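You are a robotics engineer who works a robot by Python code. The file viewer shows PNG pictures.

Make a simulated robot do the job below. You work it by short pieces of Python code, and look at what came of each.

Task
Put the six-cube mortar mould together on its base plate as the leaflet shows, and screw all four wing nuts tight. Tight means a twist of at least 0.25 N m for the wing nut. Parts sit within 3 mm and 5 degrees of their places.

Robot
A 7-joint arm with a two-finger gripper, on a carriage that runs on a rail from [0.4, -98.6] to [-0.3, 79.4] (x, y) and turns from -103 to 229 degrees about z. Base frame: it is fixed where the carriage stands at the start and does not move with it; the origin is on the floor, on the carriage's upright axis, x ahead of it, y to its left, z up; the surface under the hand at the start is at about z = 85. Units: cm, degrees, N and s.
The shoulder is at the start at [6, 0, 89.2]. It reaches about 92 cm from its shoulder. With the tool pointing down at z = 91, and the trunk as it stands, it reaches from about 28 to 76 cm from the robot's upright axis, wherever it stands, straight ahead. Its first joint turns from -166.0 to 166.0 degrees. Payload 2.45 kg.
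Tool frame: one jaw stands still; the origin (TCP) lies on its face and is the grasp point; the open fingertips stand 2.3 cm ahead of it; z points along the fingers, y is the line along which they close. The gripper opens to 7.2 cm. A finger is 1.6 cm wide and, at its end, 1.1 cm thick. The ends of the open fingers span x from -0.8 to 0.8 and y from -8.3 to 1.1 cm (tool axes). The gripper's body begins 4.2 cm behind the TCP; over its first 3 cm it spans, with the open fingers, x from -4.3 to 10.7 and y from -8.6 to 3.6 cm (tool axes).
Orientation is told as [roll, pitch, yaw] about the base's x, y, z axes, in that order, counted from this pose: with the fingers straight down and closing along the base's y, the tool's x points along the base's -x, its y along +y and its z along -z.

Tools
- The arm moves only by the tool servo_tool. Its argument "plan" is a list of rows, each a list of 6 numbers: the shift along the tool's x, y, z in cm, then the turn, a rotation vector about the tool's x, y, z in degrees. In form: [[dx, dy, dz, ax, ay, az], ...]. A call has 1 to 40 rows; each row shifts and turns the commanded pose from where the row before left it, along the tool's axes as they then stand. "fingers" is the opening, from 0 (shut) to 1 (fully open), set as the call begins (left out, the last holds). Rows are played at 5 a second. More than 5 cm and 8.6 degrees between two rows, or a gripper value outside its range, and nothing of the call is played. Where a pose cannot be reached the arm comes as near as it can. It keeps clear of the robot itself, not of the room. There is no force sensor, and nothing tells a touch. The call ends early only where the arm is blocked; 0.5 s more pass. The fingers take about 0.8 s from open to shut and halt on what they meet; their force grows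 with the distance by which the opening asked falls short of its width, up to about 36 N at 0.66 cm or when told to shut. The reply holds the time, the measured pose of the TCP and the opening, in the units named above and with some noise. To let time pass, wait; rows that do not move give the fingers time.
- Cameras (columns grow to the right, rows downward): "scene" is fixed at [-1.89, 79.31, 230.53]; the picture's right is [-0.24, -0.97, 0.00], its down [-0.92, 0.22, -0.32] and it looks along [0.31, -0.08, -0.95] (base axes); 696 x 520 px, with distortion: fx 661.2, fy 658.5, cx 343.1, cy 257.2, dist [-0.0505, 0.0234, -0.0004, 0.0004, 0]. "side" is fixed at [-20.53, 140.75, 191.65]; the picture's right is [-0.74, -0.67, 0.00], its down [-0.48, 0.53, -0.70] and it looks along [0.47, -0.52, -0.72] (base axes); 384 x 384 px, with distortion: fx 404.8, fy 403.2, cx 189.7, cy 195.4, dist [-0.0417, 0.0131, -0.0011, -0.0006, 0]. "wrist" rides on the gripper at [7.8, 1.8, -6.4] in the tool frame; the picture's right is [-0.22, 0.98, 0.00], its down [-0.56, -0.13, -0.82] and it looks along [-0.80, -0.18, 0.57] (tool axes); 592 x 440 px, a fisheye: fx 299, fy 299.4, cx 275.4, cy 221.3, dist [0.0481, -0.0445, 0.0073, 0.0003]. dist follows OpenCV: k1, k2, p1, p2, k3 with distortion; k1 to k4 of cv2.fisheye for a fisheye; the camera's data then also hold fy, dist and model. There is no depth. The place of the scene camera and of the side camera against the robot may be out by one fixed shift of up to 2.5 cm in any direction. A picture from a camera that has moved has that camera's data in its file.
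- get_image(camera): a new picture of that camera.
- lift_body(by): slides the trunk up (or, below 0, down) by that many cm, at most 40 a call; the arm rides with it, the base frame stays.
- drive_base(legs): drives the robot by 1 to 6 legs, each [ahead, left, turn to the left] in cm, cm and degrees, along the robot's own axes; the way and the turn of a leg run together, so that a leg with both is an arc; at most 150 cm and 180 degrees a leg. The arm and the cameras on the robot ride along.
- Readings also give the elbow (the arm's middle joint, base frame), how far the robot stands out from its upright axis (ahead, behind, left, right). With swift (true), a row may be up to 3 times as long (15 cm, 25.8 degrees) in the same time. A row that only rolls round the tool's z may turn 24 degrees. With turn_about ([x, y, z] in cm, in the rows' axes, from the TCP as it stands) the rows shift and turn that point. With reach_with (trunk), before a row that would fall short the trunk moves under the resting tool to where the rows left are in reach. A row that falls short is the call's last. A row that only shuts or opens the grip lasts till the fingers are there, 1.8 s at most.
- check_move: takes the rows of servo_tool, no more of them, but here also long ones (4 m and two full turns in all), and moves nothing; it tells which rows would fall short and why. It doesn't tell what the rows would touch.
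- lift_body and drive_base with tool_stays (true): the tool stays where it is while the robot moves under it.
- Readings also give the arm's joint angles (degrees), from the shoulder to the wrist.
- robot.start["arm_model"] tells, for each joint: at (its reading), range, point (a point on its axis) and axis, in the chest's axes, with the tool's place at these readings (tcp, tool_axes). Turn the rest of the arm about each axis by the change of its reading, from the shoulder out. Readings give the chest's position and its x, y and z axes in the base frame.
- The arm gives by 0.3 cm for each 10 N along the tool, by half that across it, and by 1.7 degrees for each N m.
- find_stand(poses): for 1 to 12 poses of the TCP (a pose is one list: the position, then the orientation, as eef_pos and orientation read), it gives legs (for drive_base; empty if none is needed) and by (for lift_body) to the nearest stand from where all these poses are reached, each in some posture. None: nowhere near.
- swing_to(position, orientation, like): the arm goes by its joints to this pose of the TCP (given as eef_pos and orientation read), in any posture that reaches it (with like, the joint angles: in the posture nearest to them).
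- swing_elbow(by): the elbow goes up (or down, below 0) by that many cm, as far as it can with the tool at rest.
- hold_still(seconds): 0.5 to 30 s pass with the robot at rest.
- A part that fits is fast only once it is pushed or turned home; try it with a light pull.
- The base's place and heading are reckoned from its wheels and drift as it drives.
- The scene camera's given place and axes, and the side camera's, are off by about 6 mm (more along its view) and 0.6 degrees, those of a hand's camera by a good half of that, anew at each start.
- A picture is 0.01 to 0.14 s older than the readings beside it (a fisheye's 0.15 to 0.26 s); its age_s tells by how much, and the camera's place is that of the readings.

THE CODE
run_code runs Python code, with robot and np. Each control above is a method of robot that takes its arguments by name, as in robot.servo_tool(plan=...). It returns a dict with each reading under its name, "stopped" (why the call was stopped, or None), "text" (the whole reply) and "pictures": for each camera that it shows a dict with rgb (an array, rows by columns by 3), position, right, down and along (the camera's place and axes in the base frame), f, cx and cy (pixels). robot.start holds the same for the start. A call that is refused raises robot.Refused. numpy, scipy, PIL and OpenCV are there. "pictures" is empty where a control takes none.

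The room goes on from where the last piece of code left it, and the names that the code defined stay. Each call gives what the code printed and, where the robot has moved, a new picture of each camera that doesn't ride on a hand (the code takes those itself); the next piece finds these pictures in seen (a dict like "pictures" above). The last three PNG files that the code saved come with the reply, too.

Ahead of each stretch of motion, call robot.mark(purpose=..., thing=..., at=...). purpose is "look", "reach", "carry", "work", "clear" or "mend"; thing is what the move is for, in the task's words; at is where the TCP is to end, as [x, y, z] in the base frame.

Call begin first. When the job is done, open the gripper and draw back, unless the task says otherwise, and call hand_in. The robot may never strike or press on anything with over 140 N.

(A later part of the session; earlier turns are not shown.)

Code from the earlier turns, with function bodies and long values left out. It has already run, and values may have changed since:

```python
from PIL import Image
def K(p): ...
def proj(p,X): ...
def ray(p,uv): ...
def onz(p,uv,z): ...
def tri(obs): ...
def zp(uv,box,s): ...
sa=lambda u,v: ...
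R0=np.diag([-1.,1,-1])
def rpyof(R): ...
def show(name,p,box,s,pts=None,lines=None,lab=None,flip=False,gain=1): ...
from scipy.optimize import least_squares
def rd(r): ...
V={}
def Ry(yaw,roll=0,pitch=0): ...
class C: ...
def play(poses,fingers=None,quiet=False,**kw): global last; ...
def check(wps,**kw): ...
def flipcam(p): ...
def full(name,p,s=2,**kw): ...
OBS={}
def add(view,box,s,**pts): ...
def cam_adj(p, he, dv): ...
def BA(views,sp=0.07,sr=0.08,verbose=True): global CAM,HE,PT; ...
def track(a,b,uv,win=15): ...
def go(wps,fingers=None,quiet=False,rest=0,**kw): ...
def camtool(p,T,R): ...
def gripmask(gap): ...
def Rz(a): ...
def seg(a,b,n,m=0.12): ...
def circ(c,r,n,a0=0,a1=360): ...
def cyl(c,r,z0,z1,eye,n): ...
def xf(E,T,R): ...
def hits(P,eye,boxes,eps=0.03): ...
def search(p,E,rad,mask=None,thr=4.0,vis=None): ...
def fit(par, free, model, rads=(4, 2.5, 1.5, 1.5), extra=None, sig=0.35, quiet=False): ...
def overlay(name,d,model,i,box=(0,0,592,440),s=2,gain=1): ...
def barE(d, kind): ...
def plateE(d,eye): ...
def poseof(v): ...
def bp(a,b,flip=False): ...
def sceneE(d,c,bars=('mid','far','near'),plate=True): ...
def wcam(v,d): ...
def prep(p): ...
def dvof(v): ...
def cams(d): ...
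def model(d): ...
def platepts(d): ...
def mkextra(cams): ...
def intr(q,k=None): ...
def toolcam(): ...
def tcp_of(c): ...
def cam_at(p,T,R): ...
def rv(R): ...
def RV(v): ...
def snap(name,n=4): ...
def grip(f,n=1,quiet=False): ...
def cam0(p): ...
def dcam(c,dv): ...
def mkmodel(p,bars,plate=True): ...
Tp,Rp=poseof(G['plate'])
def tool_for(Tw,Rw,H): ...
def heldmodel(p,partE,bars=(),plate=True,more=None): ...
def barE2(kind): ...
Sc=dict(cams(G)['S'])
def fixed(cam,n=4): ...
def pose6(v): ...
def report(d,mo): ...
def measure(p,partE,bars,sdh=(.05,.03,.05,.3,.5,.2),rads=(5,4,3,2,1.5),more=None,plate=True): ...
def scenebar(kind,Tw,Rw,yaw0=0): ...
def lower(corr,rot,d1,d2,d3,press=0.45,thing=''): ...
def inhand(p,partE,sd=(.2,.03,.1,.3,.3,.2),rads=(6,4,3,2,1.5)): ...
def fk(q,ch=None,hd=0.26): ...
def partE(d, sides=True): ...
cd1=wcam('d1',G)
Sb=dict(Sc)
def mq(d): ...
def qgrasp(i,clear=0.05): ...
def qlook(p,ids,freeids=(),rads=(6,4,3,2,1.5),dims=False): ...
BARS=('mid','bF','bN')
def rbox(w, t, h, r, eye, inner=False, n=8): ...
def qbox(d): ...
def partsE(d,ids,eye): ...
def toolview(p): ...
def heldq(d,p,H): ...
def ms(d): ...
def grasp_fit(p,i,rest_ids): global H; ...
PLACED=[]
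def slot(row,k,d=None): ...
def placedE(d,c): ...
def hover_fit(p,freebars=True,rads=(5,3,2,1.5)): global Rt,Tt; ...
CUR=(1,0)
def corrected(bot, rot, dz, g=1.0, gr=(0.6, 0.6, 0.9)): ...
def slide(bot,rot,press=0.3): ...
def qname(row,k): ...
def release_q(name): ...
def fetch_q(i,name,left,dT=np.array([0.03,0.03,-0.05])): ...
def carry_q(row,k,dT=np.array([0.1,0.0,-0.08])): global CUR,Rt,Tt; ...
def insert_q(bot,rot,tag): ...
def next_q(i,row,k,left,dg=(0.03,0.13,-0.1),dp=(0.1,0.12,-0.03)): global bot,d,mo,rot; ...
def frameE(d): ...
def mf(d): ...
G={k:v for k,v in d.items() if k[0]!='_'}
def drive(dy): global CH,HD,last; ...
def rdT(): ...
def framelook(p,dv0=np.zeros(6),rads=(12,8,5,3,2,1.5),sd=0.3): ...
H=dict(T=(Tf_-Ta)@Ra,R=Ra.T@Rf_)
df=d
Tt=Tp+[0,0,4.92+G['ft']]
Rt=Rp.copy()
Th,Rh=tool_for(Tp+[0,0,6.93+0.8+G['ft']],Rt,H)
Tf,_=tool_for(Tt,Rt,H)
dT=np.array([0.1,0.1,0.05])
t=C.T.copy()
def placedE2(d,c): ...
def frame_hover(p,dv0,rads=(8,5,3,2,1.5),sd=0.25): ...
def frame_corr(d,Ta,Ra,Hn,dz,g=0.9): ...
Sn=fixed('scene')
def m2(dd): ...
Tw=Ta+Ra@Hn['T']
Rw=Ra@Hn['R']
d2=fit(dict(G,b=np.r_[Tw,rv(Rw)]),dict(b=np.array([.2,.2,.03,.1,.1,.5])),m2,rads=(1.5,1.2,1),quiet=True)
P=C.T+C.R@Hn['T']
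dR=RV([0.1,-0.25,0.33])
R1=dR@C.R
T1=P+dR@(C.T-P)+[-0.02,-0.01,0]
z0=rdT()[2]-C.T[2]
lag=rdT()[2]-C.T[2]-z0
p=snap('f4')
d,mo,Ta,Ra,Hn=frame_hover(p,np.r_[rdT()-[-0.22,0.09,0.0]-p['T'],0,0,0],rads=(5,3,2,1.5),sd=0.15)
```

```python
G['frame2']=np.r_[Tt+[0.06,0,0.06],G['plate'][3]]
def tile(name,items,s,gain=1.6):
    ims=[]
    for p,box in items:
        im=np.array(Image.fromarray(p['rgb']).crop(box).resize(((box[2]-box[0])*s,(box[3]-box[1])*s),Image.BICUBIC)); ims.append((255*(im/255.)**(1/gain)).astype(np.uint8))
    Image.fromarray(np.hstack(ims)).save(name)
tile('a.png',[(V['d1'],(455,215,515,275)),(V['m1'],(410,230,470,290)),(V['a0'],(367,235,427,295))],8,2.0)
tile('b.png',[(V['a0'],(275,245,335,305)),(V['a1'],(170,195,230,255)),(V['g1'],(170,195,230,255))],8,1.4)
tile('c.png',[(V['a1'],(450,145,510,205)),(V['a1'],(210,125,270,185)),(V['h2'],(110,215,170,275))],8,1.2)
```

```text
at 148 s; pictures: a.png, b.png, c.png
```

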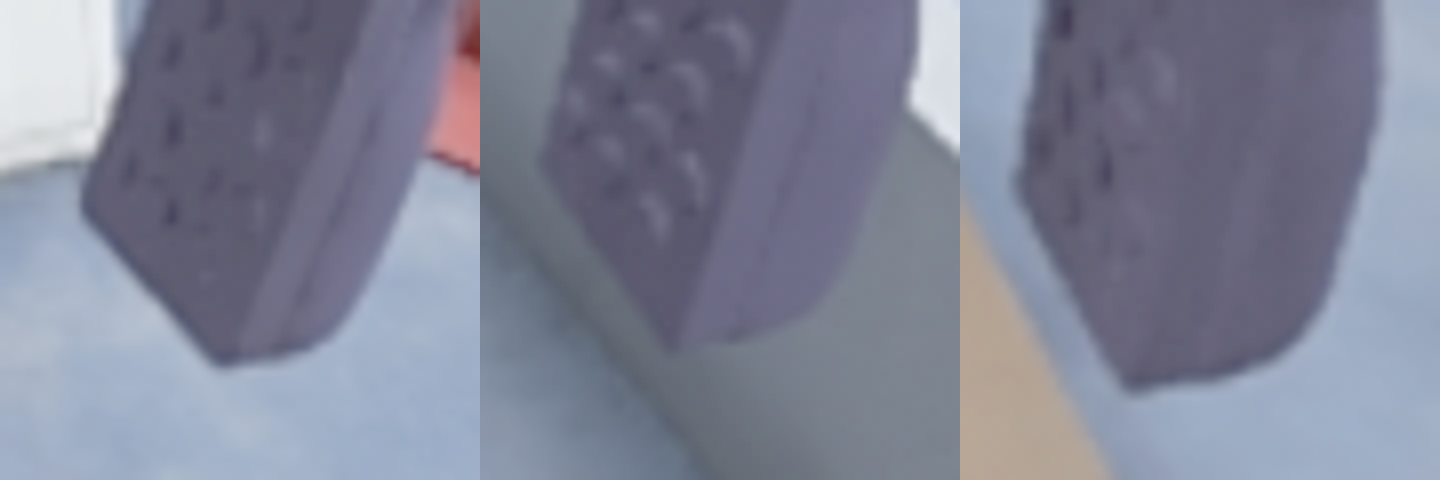

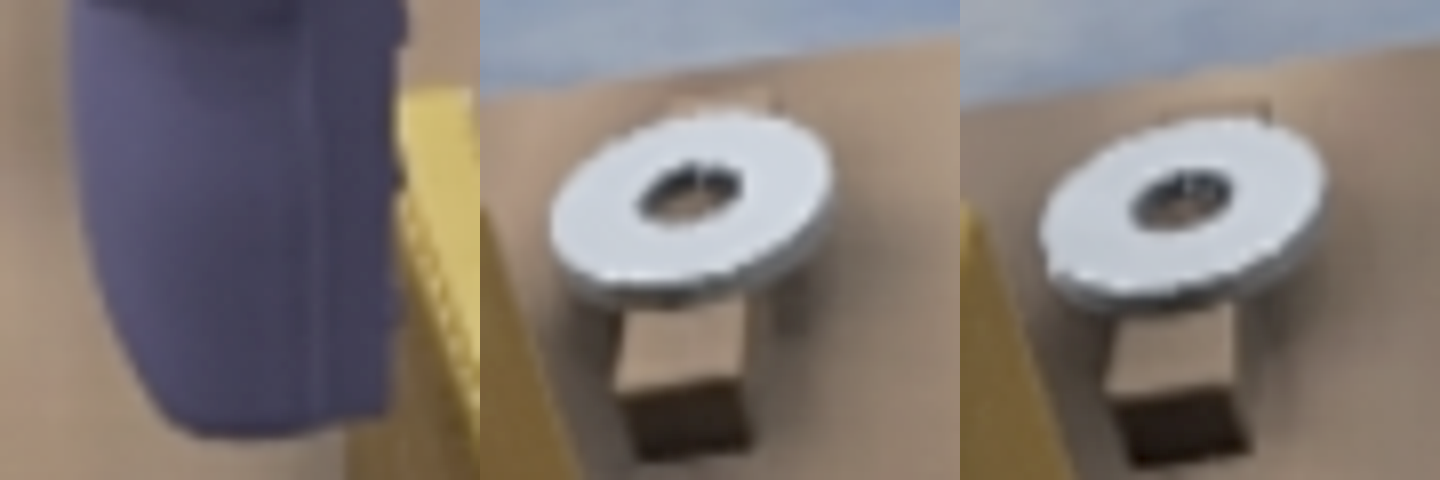

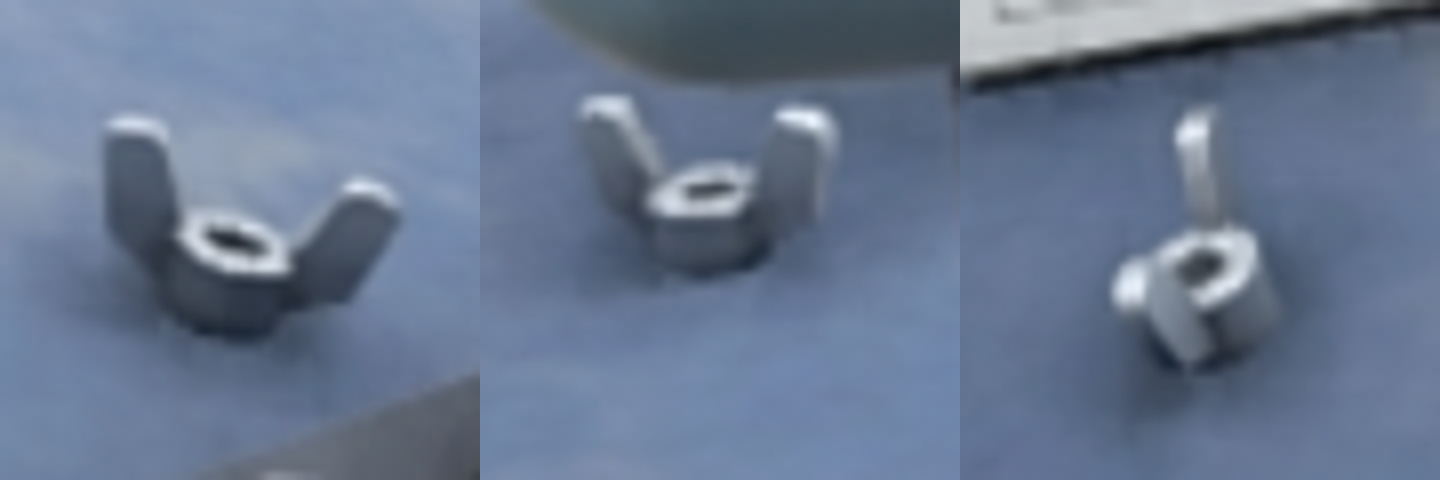

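```python
tcam=toolview(V['a0'])
def shifted(g): q=dict(tcam); q['position']=tcam['position']+[0,g,0]; return q
bx=[(455,215),(410,230),(367,235)]; gs=[7.19,4.48,2.36]
for nm_,pk in(('far',[(81,208),(60,165),(54,185)]),('near',[(219,368),(194,355),(166,394)])):
    print(nm_,tri([(shifted(g),zp(u,b,8)) for g,u,b in zip(gs,pk,bx)]))
dd=ray(tcam,zp((388,414),(275,245),8))[0]
for z in(1.9,2.0,2.1,2.3): print(z,tcam['position']+dd*(z-tcam['position'][2])/dd[2])
print(tcam['position'])
# cameras of the earlier views near the board, from the partition fits
def relook(v,ids):
    p=V[v]; c0=cam0(p); t,_=fk(p['q'])
    def mo(d): c=dcam(c0,d['dv']); return [(c,*partsE(d,ids,c['position']),p['mask'])]
    d=fit(dict(G,dv=np.r_[t-[0,0.14,-0.07]-p['T'],0,0,0]),dict(dv=np.array([.1]*3+[.15]*3)),mo,rads=(4,3,2,1.5),quiet=True); print(v,d['_fit']); return dcam(c0,d['dv'])
WC=[relook('a0',range(8)),relook('a1',range(1,8)),relook('g1',range(2,8)),relook('g4',range(5,8)),cd1,Sb]
def washE(d,eye):
    a=np.degrees(np.arctan2(eye[1],eye[0])); return np.vstack([circ([0,0,0],d['wr'],20),circ([0,0,0],d['wi'],10),circ([0,0,-d['wt']],d['wr'],6,a-60,a+60)])
G.update(wr=1.2,wi=0.45,wt=0.3,wz=87.6)
for i in range(4): G['w%d'%i]=onz(cd1,OBS['w%d'%(4-i)]['d1'],87.6)[0,:2]
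def mw(d):
    o=[]
    for j,c in enumerate(WC):
        E=[]
        for i in range(4):
            T=np.r_[d['w%d'%i],d['wz']]; e=washE(d,c['position']-T); E.append(xf(e if j<4 else e[:30],T,np.eye(3)))
        o.append((c,np.vstack(E),partsE(d,range([0,0,1,4,0,0][j],8),c['position'])[1],c.get('mask')))
    return o
d=fit(G,dict(wr=.1,wi=.1,wt=.1,wz=.2,w0=.2,w1=.2,w2=.2,w3=.2),mw,rads=(3,2,1.5,1.2)); overlay('a.png',d,mw,1,(20,190,240,270),6); dw=d
```

```text
far (array([-0.82, -0.17,  2.01]), [array([-0.1, -0.3]), array([ 0.1, -0.2]), array([0. , 0.5])])
near (array([ 0.64, -0.2 ,  2.07]), [array([0.2, 0.4]), array([-0.3, -0.5]), array([0.1, 0.1])])
1.9 [0.78 0.05 1.9 ]
2.0 [0.7  0.03 2.  ]
2.1 [0.61 0.   2.1 ]
2.3 [ 0.45 -0.04  2.3 ]
[ 7.59  1.85 -6.45]
a0 [(99, 0.25)]
a1 [(56, 0.1)]
g1 [(71, 0.22)]
g4 [(50, 0.18)]
[(100, 0.11), (88, 0.14), (69, 0.22), (103, 0.21), (120, 0.11), (120, 0.22)]
  wr 1.158 +- 0.003
  wi 0.402 +- 0.004
  wt 0.275 +- 0.007
  wz 87.607 +- 0.007
  w0 [53.643, 93.742] +- [0.014, 0.011]
  w1 [54.895, 100.014] +- [0.011, 0.005]
  w2 [56.159, 106.265] +- [0.011, 0.006]
  w3 [57.434, 112.536] +- [0.012, 0.008]
at 148 s; pictures: a.png
```

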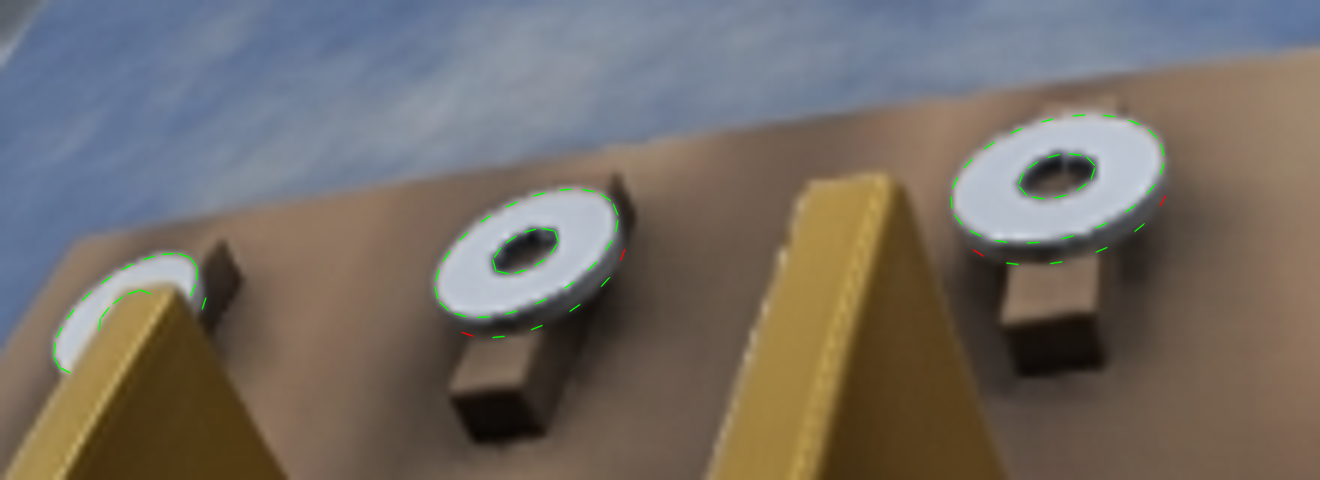

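```python
G={k:v for k,v in dw.items() if k[0]!='_'}
robot.mark(purpose='clear',thing='top frame',at=(C.T+[1,0,8]).tolist())
t=C.T+[0,0,0.45]
play([(t,C.R),(t,C.R),(t+C.R[:,1]*0.15+[0,0,0.1],C.R)],fingers=0.46,quiet=True)
t=C.T+C.R[:,1]*0.2
go([(t+[0,0,3.5],C.R),(t+[1.5,0,7.5],Ry(-62))],blend=1.0,rest=1)
p=snap('f5'); full('a.png',p)
Tw0=np.r_[G['w0'],G['wz']]
robot.mark(purpose='reach',thing='first washer',at=(Tw0+[0.25,1.25,1.6]).tolist())
drive(35)
```

```text
t 150.2 pos [43.19, 64.11, 102.44] rpy [0.1, 0.3, -62.3] gap 3.24 err [ 0.15 -0.25  0.14] [ 0.31  0.05 -0.3 ] q [-34.3, 13.0, -1.6, 96.5, -23.4, 83.5, 71.0] rows 6
t 152.6 pos [42.8, 99.6, 102.49] rpy [0.1, 0.2, -61.9] gap 3.24 q [-34.3, 13.0, -1.7, 96.6, -23.4, 83.4, 71.2] stop None
[-0.14, 74.63, 1.0] [-0.34, 74.65, 89.22] [[0.9999, 0.0132, 0.0001], [-0.0132, 0.9999, 0.0], [-0.0001, 0.0, 1.0]]
read-cmd [ 0.24 -0.93  0.19]
at 153 s; pictures: scene, side, a.png
```

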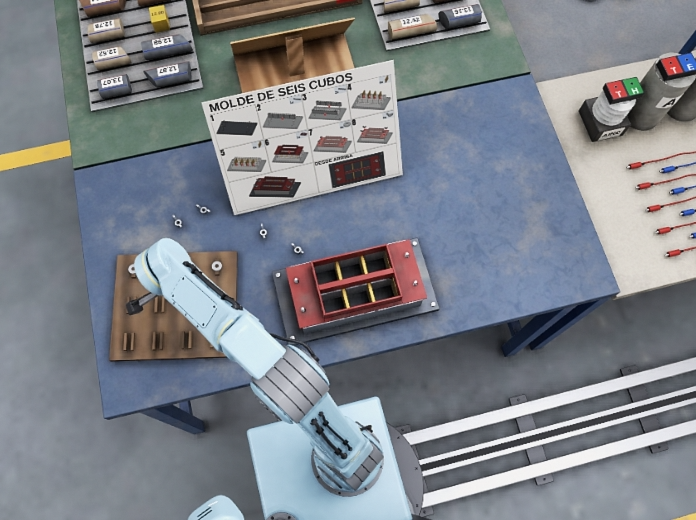

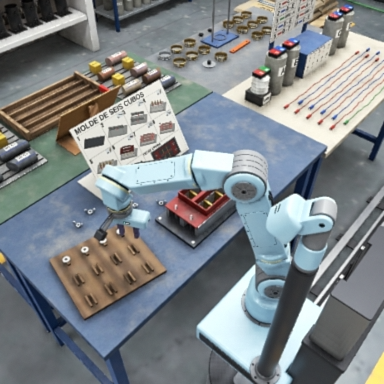

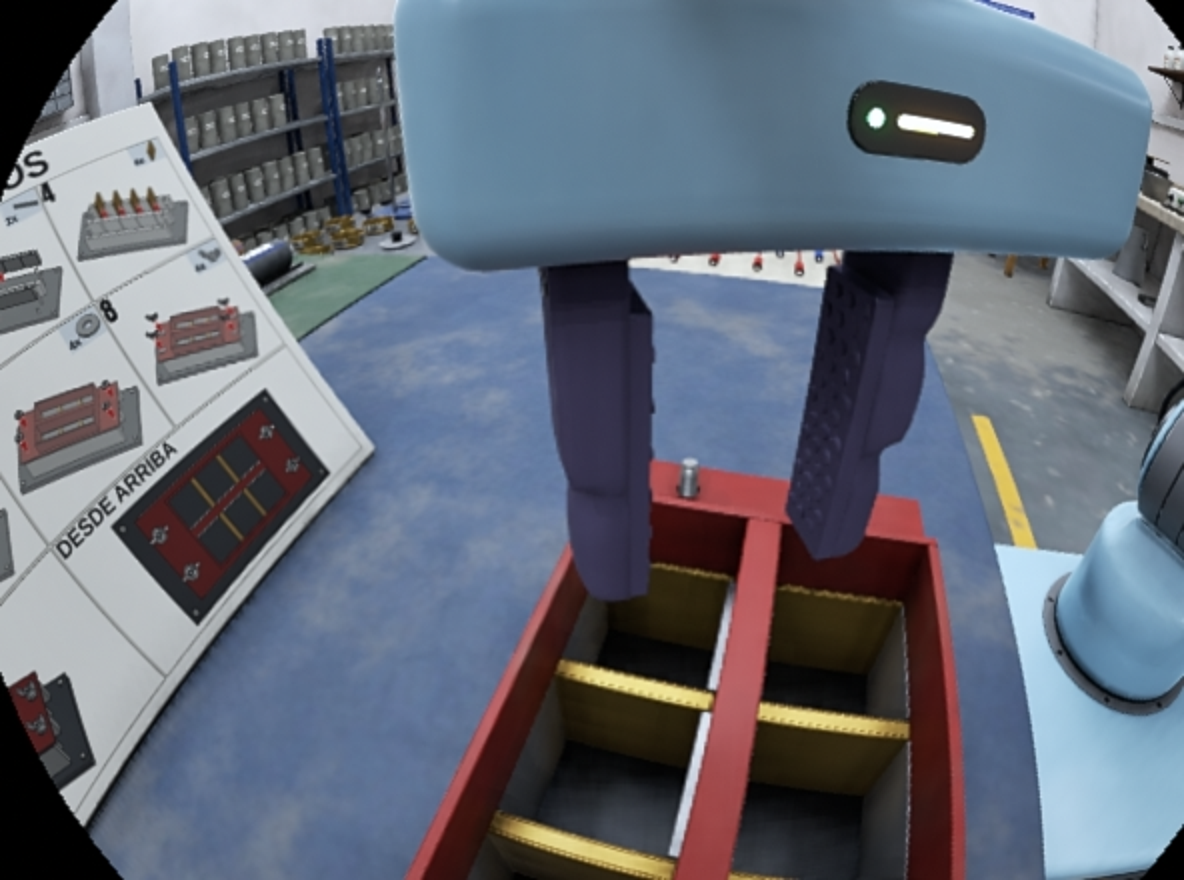

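```python
Sn=fixed('scene')
def studE(d,eye,ids=range(4),z0=5.75,top=True):
    E=[np.zeros((0,6))]
    for i in ids:
        c=STUD[i]; E.append(cyl(c,d['rt'],Tp[2]+z0,Tp[2]+d['sz']-0.15,eye,5))
        if top: E.append(circ([c[0],c[1],Tp[2]+d['sz']],d['rtt'],8))
    return np.vstack(E)
STUD=[Tp+Rp@[sx*G['sx'],sy*G['sy'],0] for sx,sy in((1,-1),(-1,-1),(1,1),(-1,1))]; SN=['far right','near right','far left','near left']
G.update(rt=0.39,rtt=0.31)
def mouldE(d,c,holes=True):
    T,R=poseof(d['frame2']); e,*B=frameE(d)
    if not holes: e=e[np.hypot(np.abs(e[:,0])-d['sx'],np.abs(e[:,1])-d['sy'])>0.6]
    e=e[e[:,2]>-0.1]
    E,B2=sceneE(d,c,BARS,True); e3,B3=placedE2(d,c); B=[(T,R,*b) for b in B]+B2+B3
    return np.vstack([xf(e,T,R),E,e3]),B
p=V['f5']; c0=cam0(p)
def mo(d):
    c=dcam(c0,d['dv']); E,B=mouldE(d,c); E2,B2=mouldE(d,Sn); return [(c,np.vstack([E,studE(d,c['position'])]),B,p['mask']),(Sn,E2,B2,None)]
d=fit(dict(G,dv=np.array([0.15,0,0.1,0,0,0.])),dict(dv=np.array([.25]*3+[.3]*3),frame2=np.array([.1,.1,.1,.3])),mo,rads=(4,3,2,1.5,1.2))
print(d['frame2']-G['plate']); G['frame2']=d['frame2']
# stud size from a close earlier view
p=V['b1']; c0=cam0(p)
def mo2(d):
    c=dcam(c0,d['dv']); E,B=sceneE(d,c,BARS); return [(c,np.vstack([E]+[studE(d,c['position'],(0,1),5.3)]*3),B+[(np.array([44.2,55.7,96.8]),np.eye(3),[-3,-.6,-5.2],[3,.6,0])],p['mask'])]
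d=fit(dict(G,dv=np.zeros(6)),dict(dv=np.array([.15]*3+[.2]*3),rt=.05,rtt=.05,sz=.1),mo2,rads=(5,3,2,1.5)); overlay('a.png',d,mo2,0,(380,260,520,440),5); ds=d
C.T=rdT()+[0.0,0.1,-0.1]; C.R=Ry(-61.65)
Rw=Ry(-11.6); Tg=Tw0+Rw[:,1]*(1.18+0.07+0.35)
r=go([(Tg+[-2,1,7],Ry(-20)),(Tg+[0,0,3.4],Rw)],blend=1.5,vend=0.7,rest=2)
p=snap('wa'); full('b.png',p)
```

```text
[(191, 0.19), (439, 0.15)]
  dv [0.094, 0.074, -0.011, -0.388, -0.009, 0.069] +- [0.026, 0.022, 0.022, 0.062, 0.078, 0.043]
  frame2 [40.833, 64.291, 92.179, 0.087] +- [0.006, 0.01, 0.017, 0.046]
[ 0.04 -0.08  5.44 -0.04]
[(245, 0.17)]
  dv [0.002, -0.088, 0.108, -0.132, -0.153, -0.016] +- [0.011, 0.009, 0.01, 0.028, 0.055, 0.026]
  rt 0.392 +- 0.003
  rtt 0.3 +- 0.003
  sz 6.939 +- 0.009
t 154.6 pos [53.91, 95.21, 91.01] rpy [0.4, 0.0, -12.1] gap 3.24 err [-0.06 -0.1   0.  ] [ 0.39 -0.08 -0.5 ] q [-18.7, 28.6, 4.9, 93.2, -21.1, 68.0, 18.3] rows 10
at 155 s; pictures: scene, side, a.png, b.png
```

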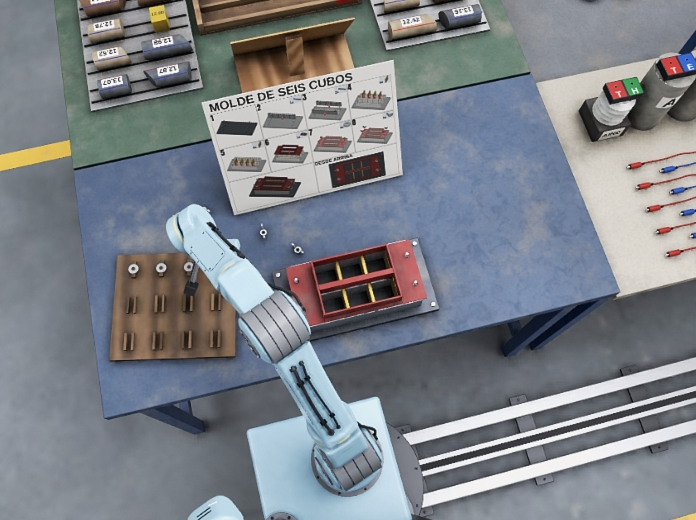

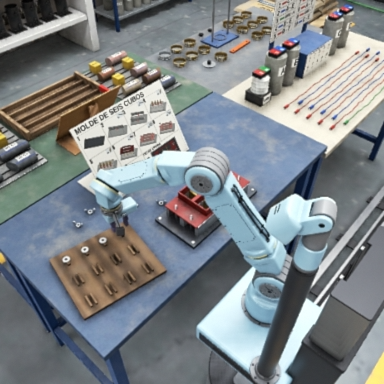

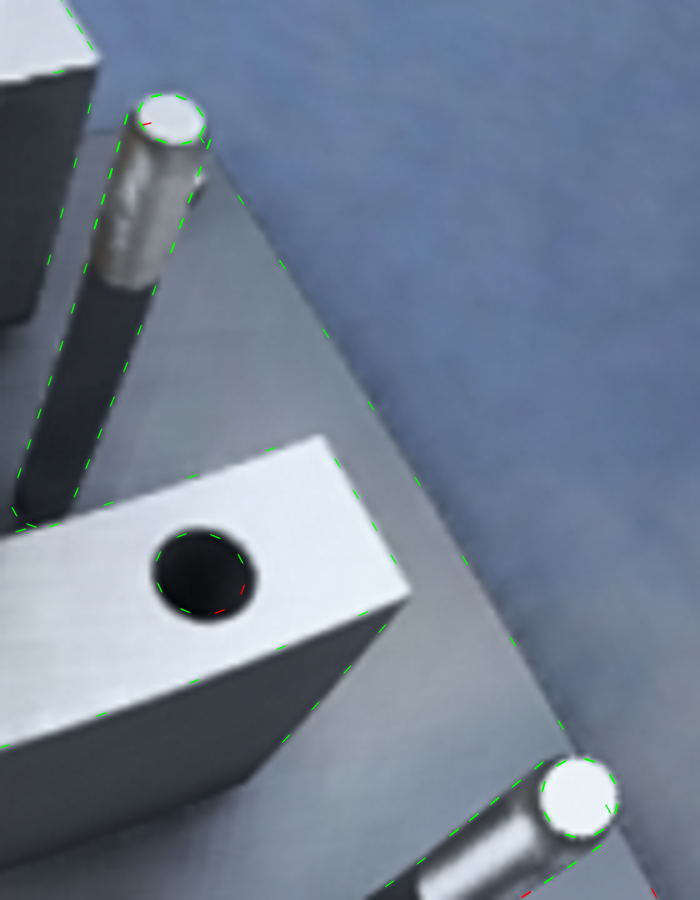

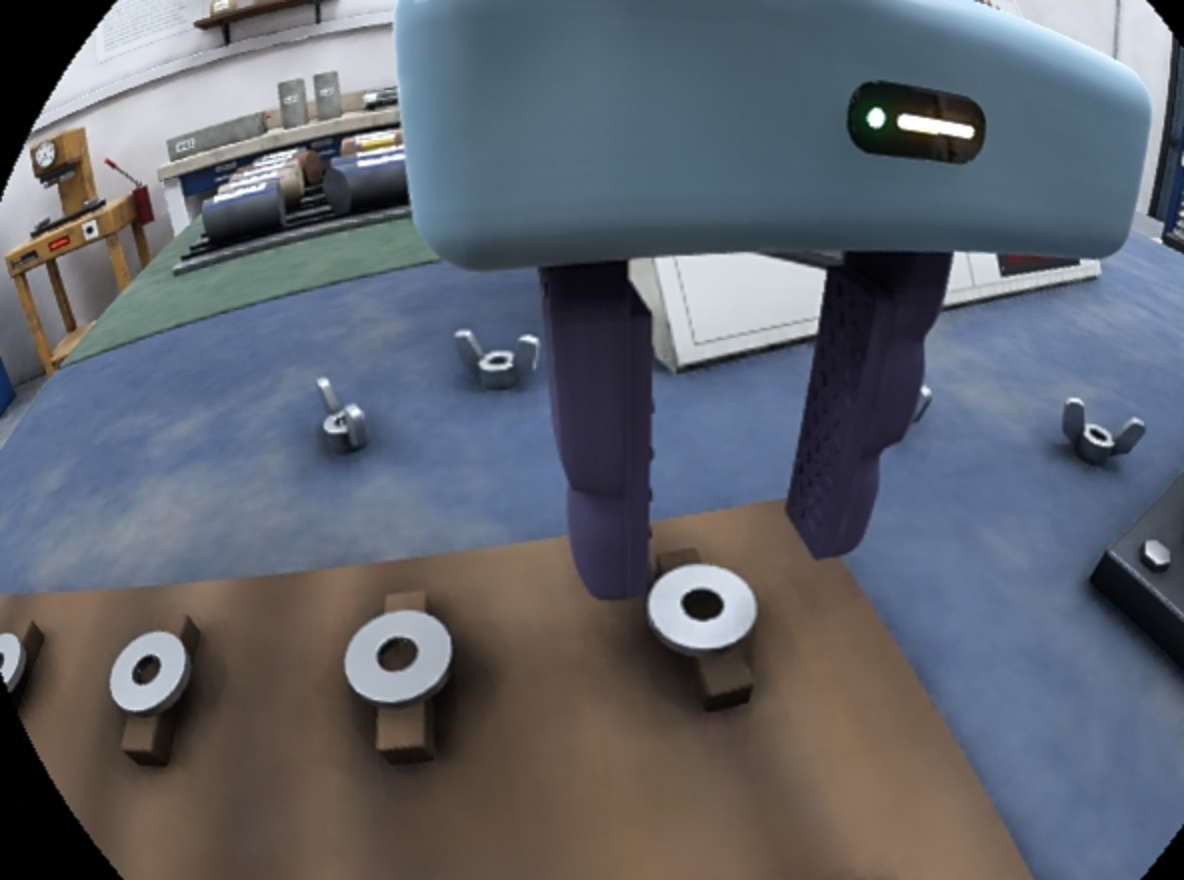

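```python
G['sz']=6.935; G['rt']=0.392; G['rtt']=0.3
p=V['wa']; c0=cam0(p)
pts=np.array([np.r_[G['w%d'%i],G['wz']] for i in range(3)]+[platepts(G)['boltFL']]); uv=zp([(702,603),(397,654),(146,669),(1156,550)],(0,0),2)
s=least_squares(lambda x:np.r_[(proj(dcam(c0,x),pts)-uv).ravel(),x/np.array([1,1,.1,.2,.2,1])*0.5],np.zeros(6)); print(s.x,s.fun[:8])
def nutE(d,eye):
    # local: x along the wings, z=0 underside
    a=np.degrees(np.arctan2(eye[1],eye[0])); h=d['nh']; t=d['nt']/2
    E=[circ([0,0,h],d['nr'],12),circ([0,0,h],d['ni'],8),circ([0,0,0],d['nb'],5,a-50,a+50)]
    for s in(-1,1):
        P=np.array([[d['a1'],d['z1']],[d['a2'],d['z2']],[d['a3'],d['z2']],[d['a4'],d['z4']],[d['nr'],d['z5']]])
        P=np.vstack([[d['nr'],h],P[1:]])
        for (x0,z0),(x1,z1) in zip(P[:-1],P[1:]):
            A=np.array([s*x0,0,z0]);B=np.array([s*x1,0,z1]); n=np.cross(B-A,[0,1,0])*s; n/=np.linalg.norm(n); v=eye-(A+B)/2
            y=t*np.sign(v[1])*(-1 if n@v>0 else 1); E.append(seg(A+[0,y,0],B+[0,y,0],3,0.25))
    return np.vstack(E)
def nutB(d,T,R): return [(T,R,[-.55,-.55,0],[.55,.55,d['nh']-.02])]+[(T,R,[min(s*1.15,s*1.6),-.2,.7],[max(s*1.15,s*1.6),.2,2.0]) for s in(-1,1)]
G.update(nh=1.0,nt=0.45,nr=0.78,ni=0.36,nb=0.8,a1=.8,z1=1.,a2=1.35,a3=2.0,z2=2.25,a4=1.7,z4=0.8,z5=0.2,nz=85.4)
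wings={'n1':[(418,156),(452,205)],'n2':[(537,102),(593,129)],'n3':[(858,200),(871,262)],'n4':[(1014,296),(1063,337)]}
for k,w in wings.items():
    A,B=onz(Sc,[sa(*w[0]),sa(*w[1])],87.6); cc=onz(Sc,OBS[k]['S'],86.4)[0]; G[k]=np.r_[cc[:2],np.degrees(np.arctan2(*(A-B)[[1,0]]))]; print(k,G[k],np.linalg.norm(A-B),(A+B)[:2]/2)
def nutsE(d,c,ks):
    E=[np.zeros((0,6))];B=[]
    for k in ks:
        T=np.r_[d[k][:2],d['nz']]; R=Rz(d[k][2]); E.append(xf(nutE(d,(c['position']-T)@R),T,R)); B+=nutB(d,T,R)
    return np.vstack(E),B
def washersE(d,c,ids):
    E=[np.zeros((0,6))]
    for i in ids:
        T=np.r_[d['w%d'%i],d['wz']]; E.append(xf(washE(d,c['position']-T),T,np.eye(3)))
    return np.vstack(E)
def mo(d):
    c=dcam(c0,d['dv']); E,B=mouldE(d,c); return [(c,np.vstack([washersE(d,c,range(4)),E]),B,p['mask'])]
d=fit(dict(G,dv=s.x),dict(dv=np.array([.2,.2,.1,.2,.2,.5]),wr=.05,wi=.05,wt=.05),mo,rads=(3,2,1.5)); cwa=mo(d)[0][0]; dwa=d
Ta,Ra=tcp_of(cwa); print('tcp',Ta,rpyof(Ra),'cmd-act',C.T-Ta,rv(C.R@Ra.T),'rd-act',rdT()-Ta)
NC=[cwa,WC[0],WC[1],WC[2],cd1,wcam('p1',G),Sb]
def mn(d): return [(c,*nutsE(d,c,['n1','n2','n3','n4']),c.get('mask')) for c in NC]
overlay('a.png',G,mn,0,(140,150,290,240),8)
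```

```text
[ 0.06 -0.18 -0.   -0.02 -0.03  0.  ] [-0.09 -0.67 -0.04 -0.38  0.02  0.72  0.14  0.58]
n1 [ 67.   100.87  22.12] 3.087620330906786 [ 66.88 100.86]
n2 [68.84 94.46 49.27] 3.0864966578623307 [68.72 94.34]
n3 [59.75 81.78 -0.68] 3.2078753767761112 [59.57 81.76]
n4 [53.61 74.88 34.89] 3.0683612975094388 [53.47 74.82]
[(108, 0.1)]
  dv [0.086, -0.182, 0.028, -0.237, 0.057, 0.228] +- [0.029, 0.018, 0.022, 0.064, 0.161, 0.047]
  wr 1.145 +- 0.003
  wi 0.433 +- 0.004
  wt 0.284 +- 0.01
tcp [54.   95.03 91.05] [  0.16   0.01 -11.87] cmd-act [-0.04  0.28 -0.04] [-0.15  0.03  0.27] rd-act [-0.06  0.17  0.01]
at 155 s; pictures: a.png
```

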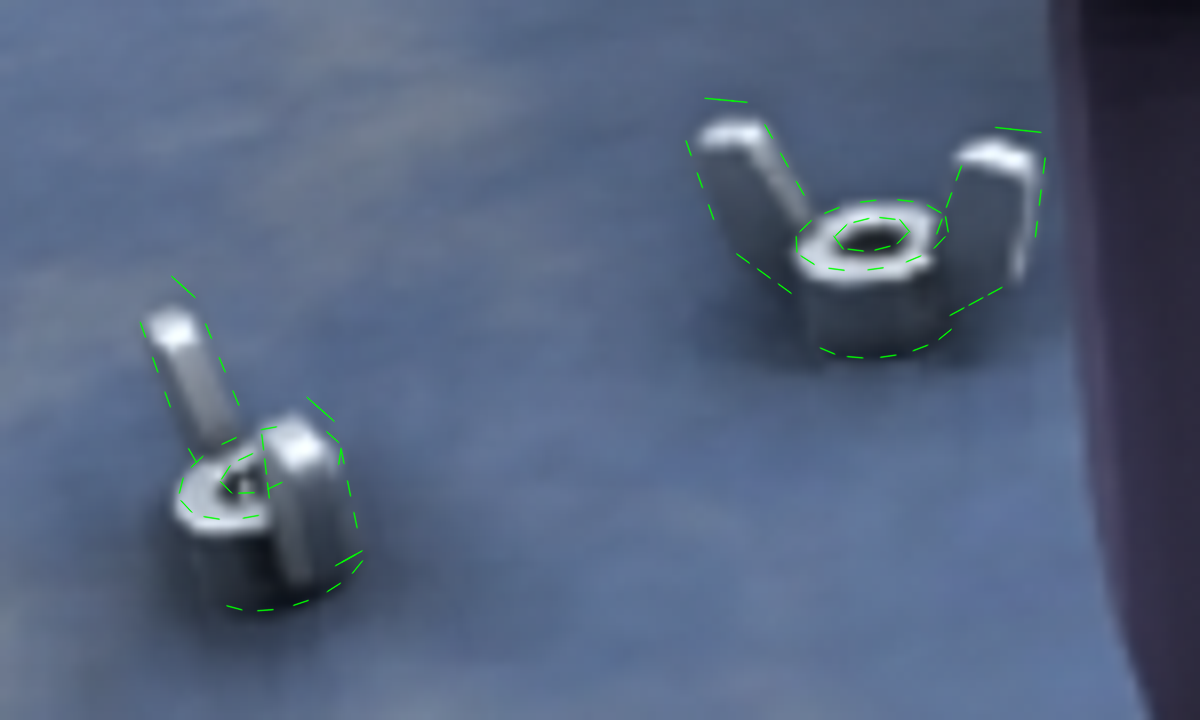

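```python
G.update(wr=1.15,wi=0.435,wt=0.29)
def wgrasp(i):
    return np.r_[G['w%d'%i],G['wz']]+Rw[:,1]*(1.17+0.06+0.07)+Rw[:,0]*0.08+[0,0,-0.29-0.25+2.05]
dT=C.T-Ta; dRw=RV([-0.15,0,0.2]); Tg=wgrasp(0)
r=go([(Tg+dT+Rw[:,1]*0.15+[0,0,0.8],dRw@Rw),(Tg+dT,dRw@Rw)],v=0.8,blend=0.3,vend=0.4)
r=grip(0.26,3); p=snap('wb')
def heldw(d,p,H):
    tc=toolview(p); Th=H['T']+d['dh'][:3]; Rh=RV(d['dh'][3:])@H['R']
    return (tc,xf(washE(d,(tc['position']-Th)@Rh),Th,Rh),[],p['mask']),Th,Rh
def wgrasp_fit(p,i,rest,off):
    global H
    c0=cam0(p); pr=rdT()-off; Xw=np.r_[G['w%d'%i],G['wz']]; H=dict(T=(Xw-pr)@Rw,R=R0.T.copy()); H['T'][1]=-1.23
    def mo(d):
        c=dcam(c0,d['dv']); return [heldw(d,p,H)[0]]+([(c,washersE(d,c,rest),[],p['mask'])] if rest else [])
    def ex(d):
        T,R=tcp_of(dcam(c0,d['dv'])); return np.r_[((Xw-T)@R-H['T']-d['dh'][:3])/np.array([.06,.15,.04]),(T-pr)/0.1]
    d=fit(dict(G,dv=np.r_[pr-p['T'],0,0,0],dh=np.zeros(6)),dict(dv=np.array([.2]*3+[.2]*3),dh=np.array([.2,.03,.2,1,2,.01])),mo,rads=(7,4,2.5,1.5),extra=ex,quiet=True)
    _,Th,Rh=heldw(d,p,H); Ta,Ra=tcp_of(dcam(c0,d['dv'])); H=dict(T=Th,R=Rh); print('grasp',d['_fit'],'H',Th,d['dh'][3:],'cmd-act',C.T-Ta,'rd-act',rdT()-Ta); d['dh']=np.zeros(6); return d,mo
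d,mo=wgrasp_fit(p,0,[1,2,3],np.array([-0.06,0.17,0.0])); overlay('a.png',d,mo,0,(270,220,440,340),7)
```

```text
t 155.8 pos [53.79, 95.24, 89.15] rpy [-0.2, -0.1, -11.6] gap 3.24 err [ 0.   -0.07  0.07] [-0.07 -0.06 -0.2 ] q [-19.0, 29.7, 4.8, 95.0, -20.6, 64.9, 19.5] rows 3
t 156.7 pos [53.79, 95.24, 89.14] rpy [-0.2, -0.1, -11.6] gap 2.18 err [ 0.   -0.07  0.06] [-0.07 -0.06 -0.2 ] q [-19.0, 29.7, 4.8, 95.0, -20.6, 64.9, 19.5] rows 3
grasp [(21, 0.09), (71, 0.1)] H [-0.11 -1.21  1.58] [-0.81  0.02  0.  ] cmd-act [-0.01  0.28 -0.1 ] rd-act [-0.04  0.2  -0.03]
at 157 s; pictures: scene, side, a.png
```

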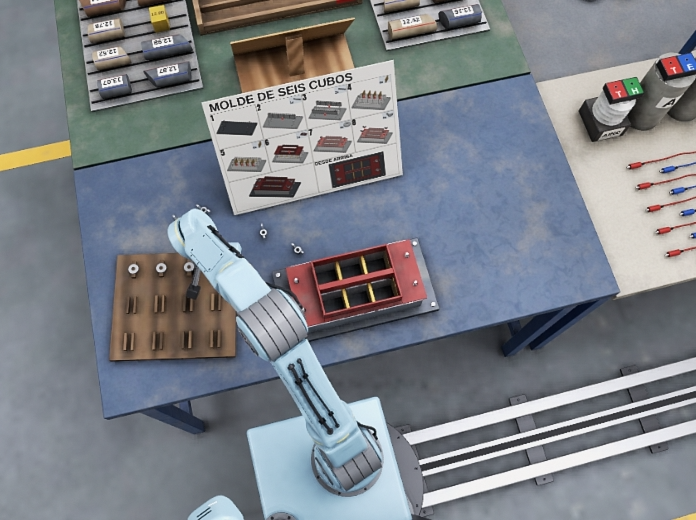

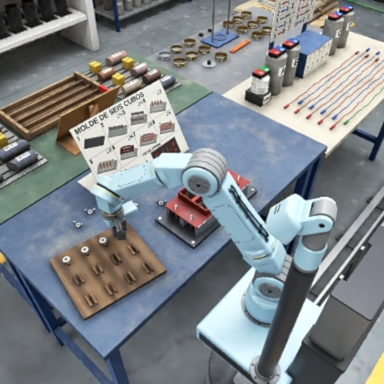

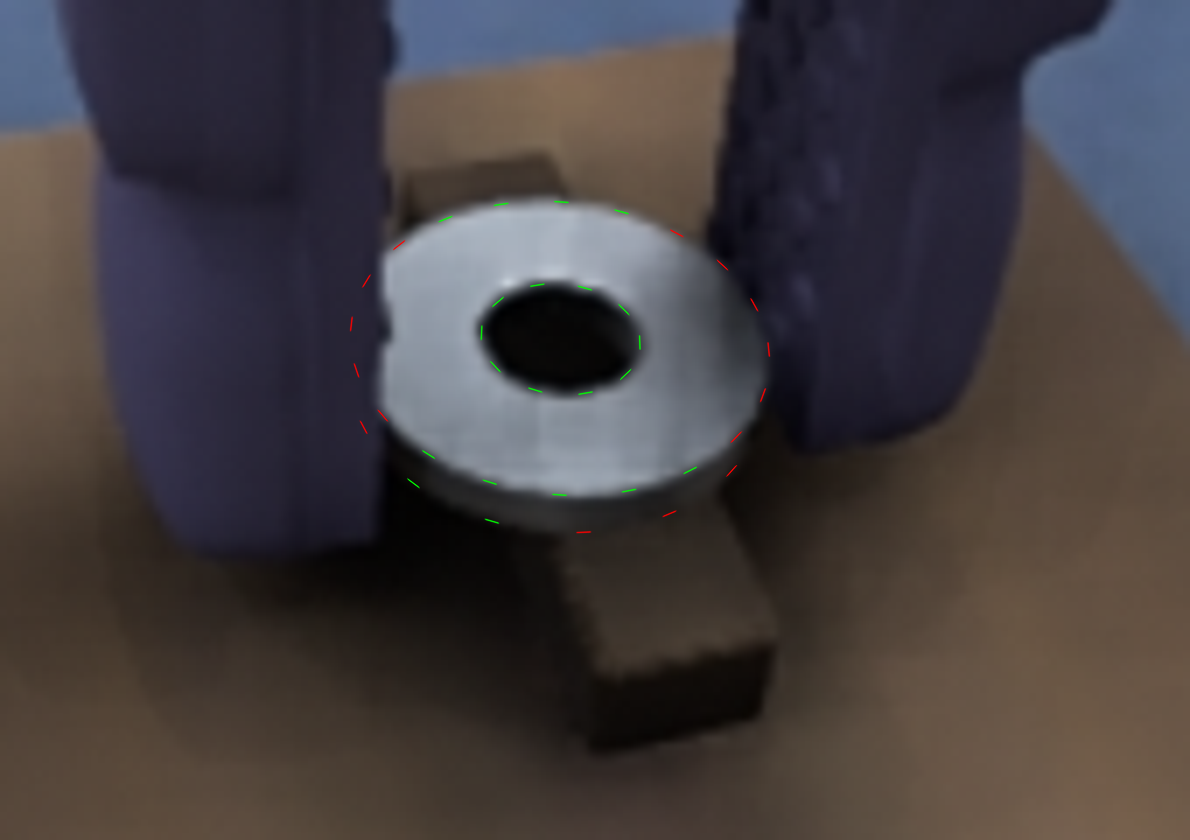

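```python
ZS=Tp[2]+G['sz']; ZF=G['frame2'][2]; WPL=[]
def carry_w(k,dT,name,up=0.5):
    global CUR
    CUR=k; Th=np.r_[STUD[k][:2],ZS+up+0.29]-Rw@H['T']+dT; Rh=dRw@Rw
    robot.mark(purpose='carry',thing=name,at=(Th-[0,0,up+1.2]).tolist())
    t=C.T.copy(); hi=98.8; u=(Th-t)*[1,1,0]; L=np.linalg.norm(u); u/=L
    m=t+u*min(9,L*0.45); m[2]=hi; b=Th-u*1.5; b[2]=hi
    go([(t+[0,0,2.5],C.R),(m,Rh),(b,Rh),(Th+[0,0,1.6],Rh),(Th,Rh)],blend=1.2,vend=0.5,rest=2)
def onstudsE(d,c):
    E=[np.zeros((0,6))];B=[]
    for i in WPL: B.append((np.r_[STUD[i][:2],ZF],np.eye(3),[-1.2,-1.2,0],[1.2,1.2,.35]))
    return np.vstack(E),B
def w_hover(p,off,rads=(7,4,2.5,1.5),sd=0.2):
    c0=cam0(p); pr=rdT()-off
    def mo(d):
        c=dcam(c0,d['dv']); T,R=tcp_of(c); hv,Th,Rh=heldw(d,p,H); E,B=mouldE(d,c,holes=False); hb=[(T+R@Th,R@Rh@Rz(a),[-1.17,-.5,-.36],[1.17,.5,.06]) for a in(0,45,90,135)]
        Es=studE(d,c['position'],z0=5.9); return [(c,np.vstack([E,Es,Es]),B+hb+onstudsE(d,c)[1],p['mask']),hv]
    d=fit(dict(G,dv=np.r_[pr-p['T'],0,0,0.1],dh=np.zeros(6)),dict(dv=np.array([sd]*3+[.25]*3),dh=np.array([.03,.02,.03,1,3,.01])),mo,rads=rads,quiet=True)
    Ta,Ra=tcp_of(dcam(c0,d['dv'])); _,Th,Rh=heldw(d,p,H); bot=Ta+Ra@(Th+Rh@[0,0,-.29])-np.r_[STUD[CUR][:2],ZS]
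    print('hover',d['_fit'],'bottom rel tip',np.round(bot,3),'tilt',rv(Ra@Rh)[:2],'dh',d['dh'],'cmd-act',C.T-Ta,rv(C.R@Ra.T),'rd-act',rdT()-Ta,'sd',d['_sd']['dv'][:3]); return d,mo,bot,rdT()-Ta
carry_w(0,np.array([0.1,0.2,-0.05]),'first washer')
p=snap('wc'); d,mo,bot,off=w_hover(p,np.array([0.05,0.15,0])); overlay('a.png',d,mo,0,(0,110,592,440),2); overlay('b.png',d,mo,0,(290,230,420,350),7)
```

```text
t 160.0 pos [44.29, 53.09, 95.81] rpy [-0.2, -0.1, -11.6] gap 2.18 err [-0.17 -0.11 -0.19] [-0.07 -0.06 -0.2 ] q [21.7, 15.5, -10.2, 105.6, -16.0, 69.5, -40.0] rows 16
hover [(124, 0.26), (24, 0.18)] bottom rel tip [-0.15  0.04  0.46] tilt [ 1.04 -0.29] dh [-0.    0.01  0.   -0.49 -0.13  0.  ] cmd-act [ 0.26  0.17 -0.01] [0.1  0.02 0.35] rd-act [ 0.05  0.08 -0.19] sd [0.01 0.01 0.01]
at 160 s; pictures: scene, side, a.png, b.png
```

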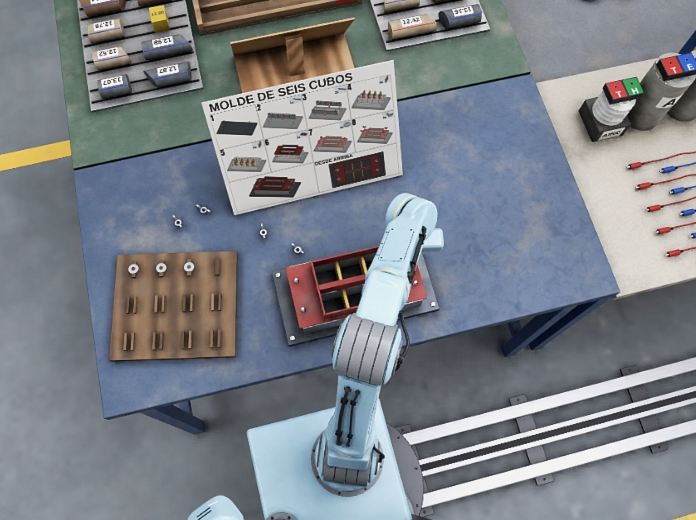

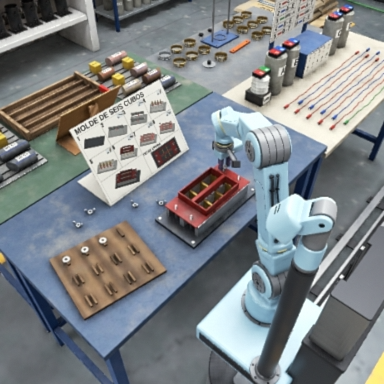

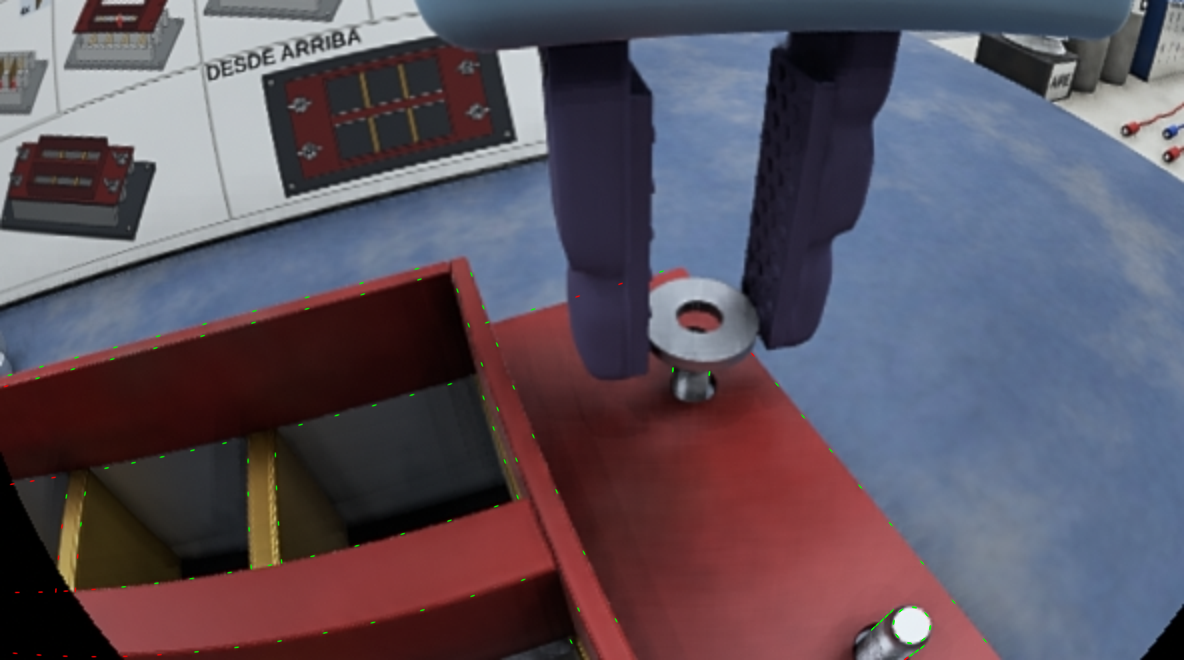

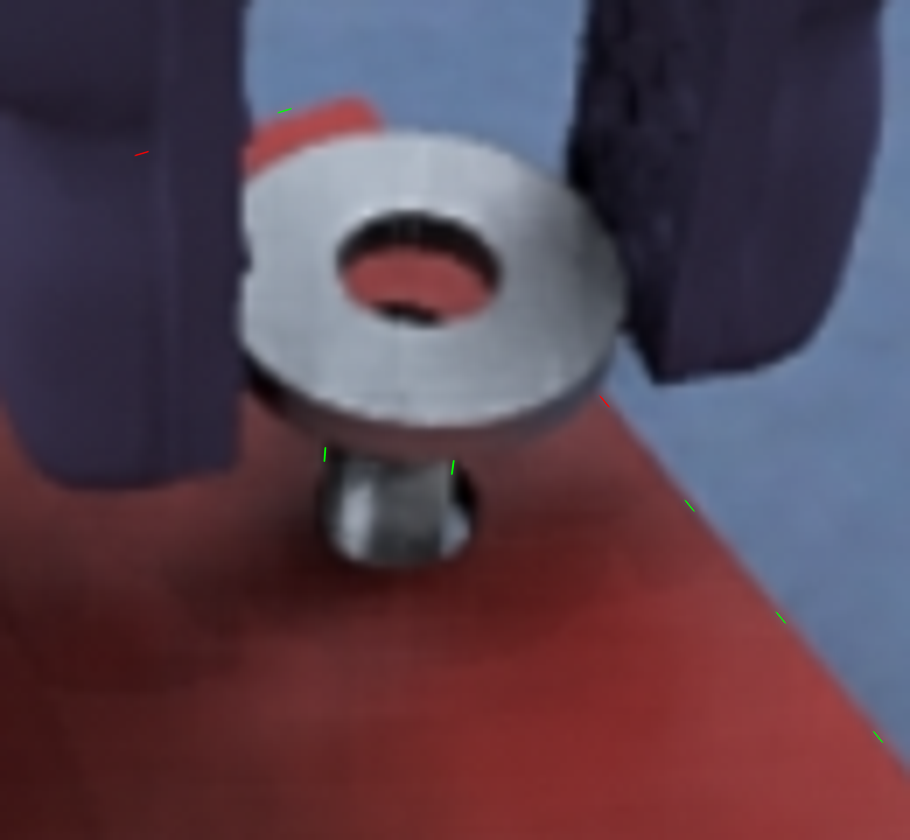

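```python
go([(C.T+[0.13,-0.03,-0.3],C.R)],v=0.3,vend=0.3,rest=2)
p=snap('wd'); d,mo,bot,off=w_hover(p,off,rads=(4,2.5,1.5),sd=0.1)
c=mo(d)[0][0]; show('a.png',c,(290,230,420,350),7,lines=[circ([*STUD[0][:2],ZS],0.3,24,0,359.9)[:,:3],circ([*STUD[0][:2],ZF],0.39,24,0,359.9)[:,:3]])
```

```text
t 160.9 pos [44.38, 53.25, 95.62] rpy [-0.1, -0.1, -11.6] gap 2.18 err [-0.21  0.08 -0.08] [ 0.03 -0.08 -0.2 ] q [21.7, 15.7, -10.2, 105.6, -15.8, 69.0, -39.8] rows 4
hover [(92, 0.35), (23, 0.12)] bottom rel tip [-0.06  0.11  0.17] tilt [0.99 0.22] dh [-0.    0.01  0.   -0.44 -0.13  0.  ] cmd-act [ 0.27  0.07 -0.02] [ 0.05 -0.47  0.33] rd-act [ 0.05  0.03 -0.07] sd [0.01 0.02 0.01]
at 161 s; pictures: scene, side, a.png
```

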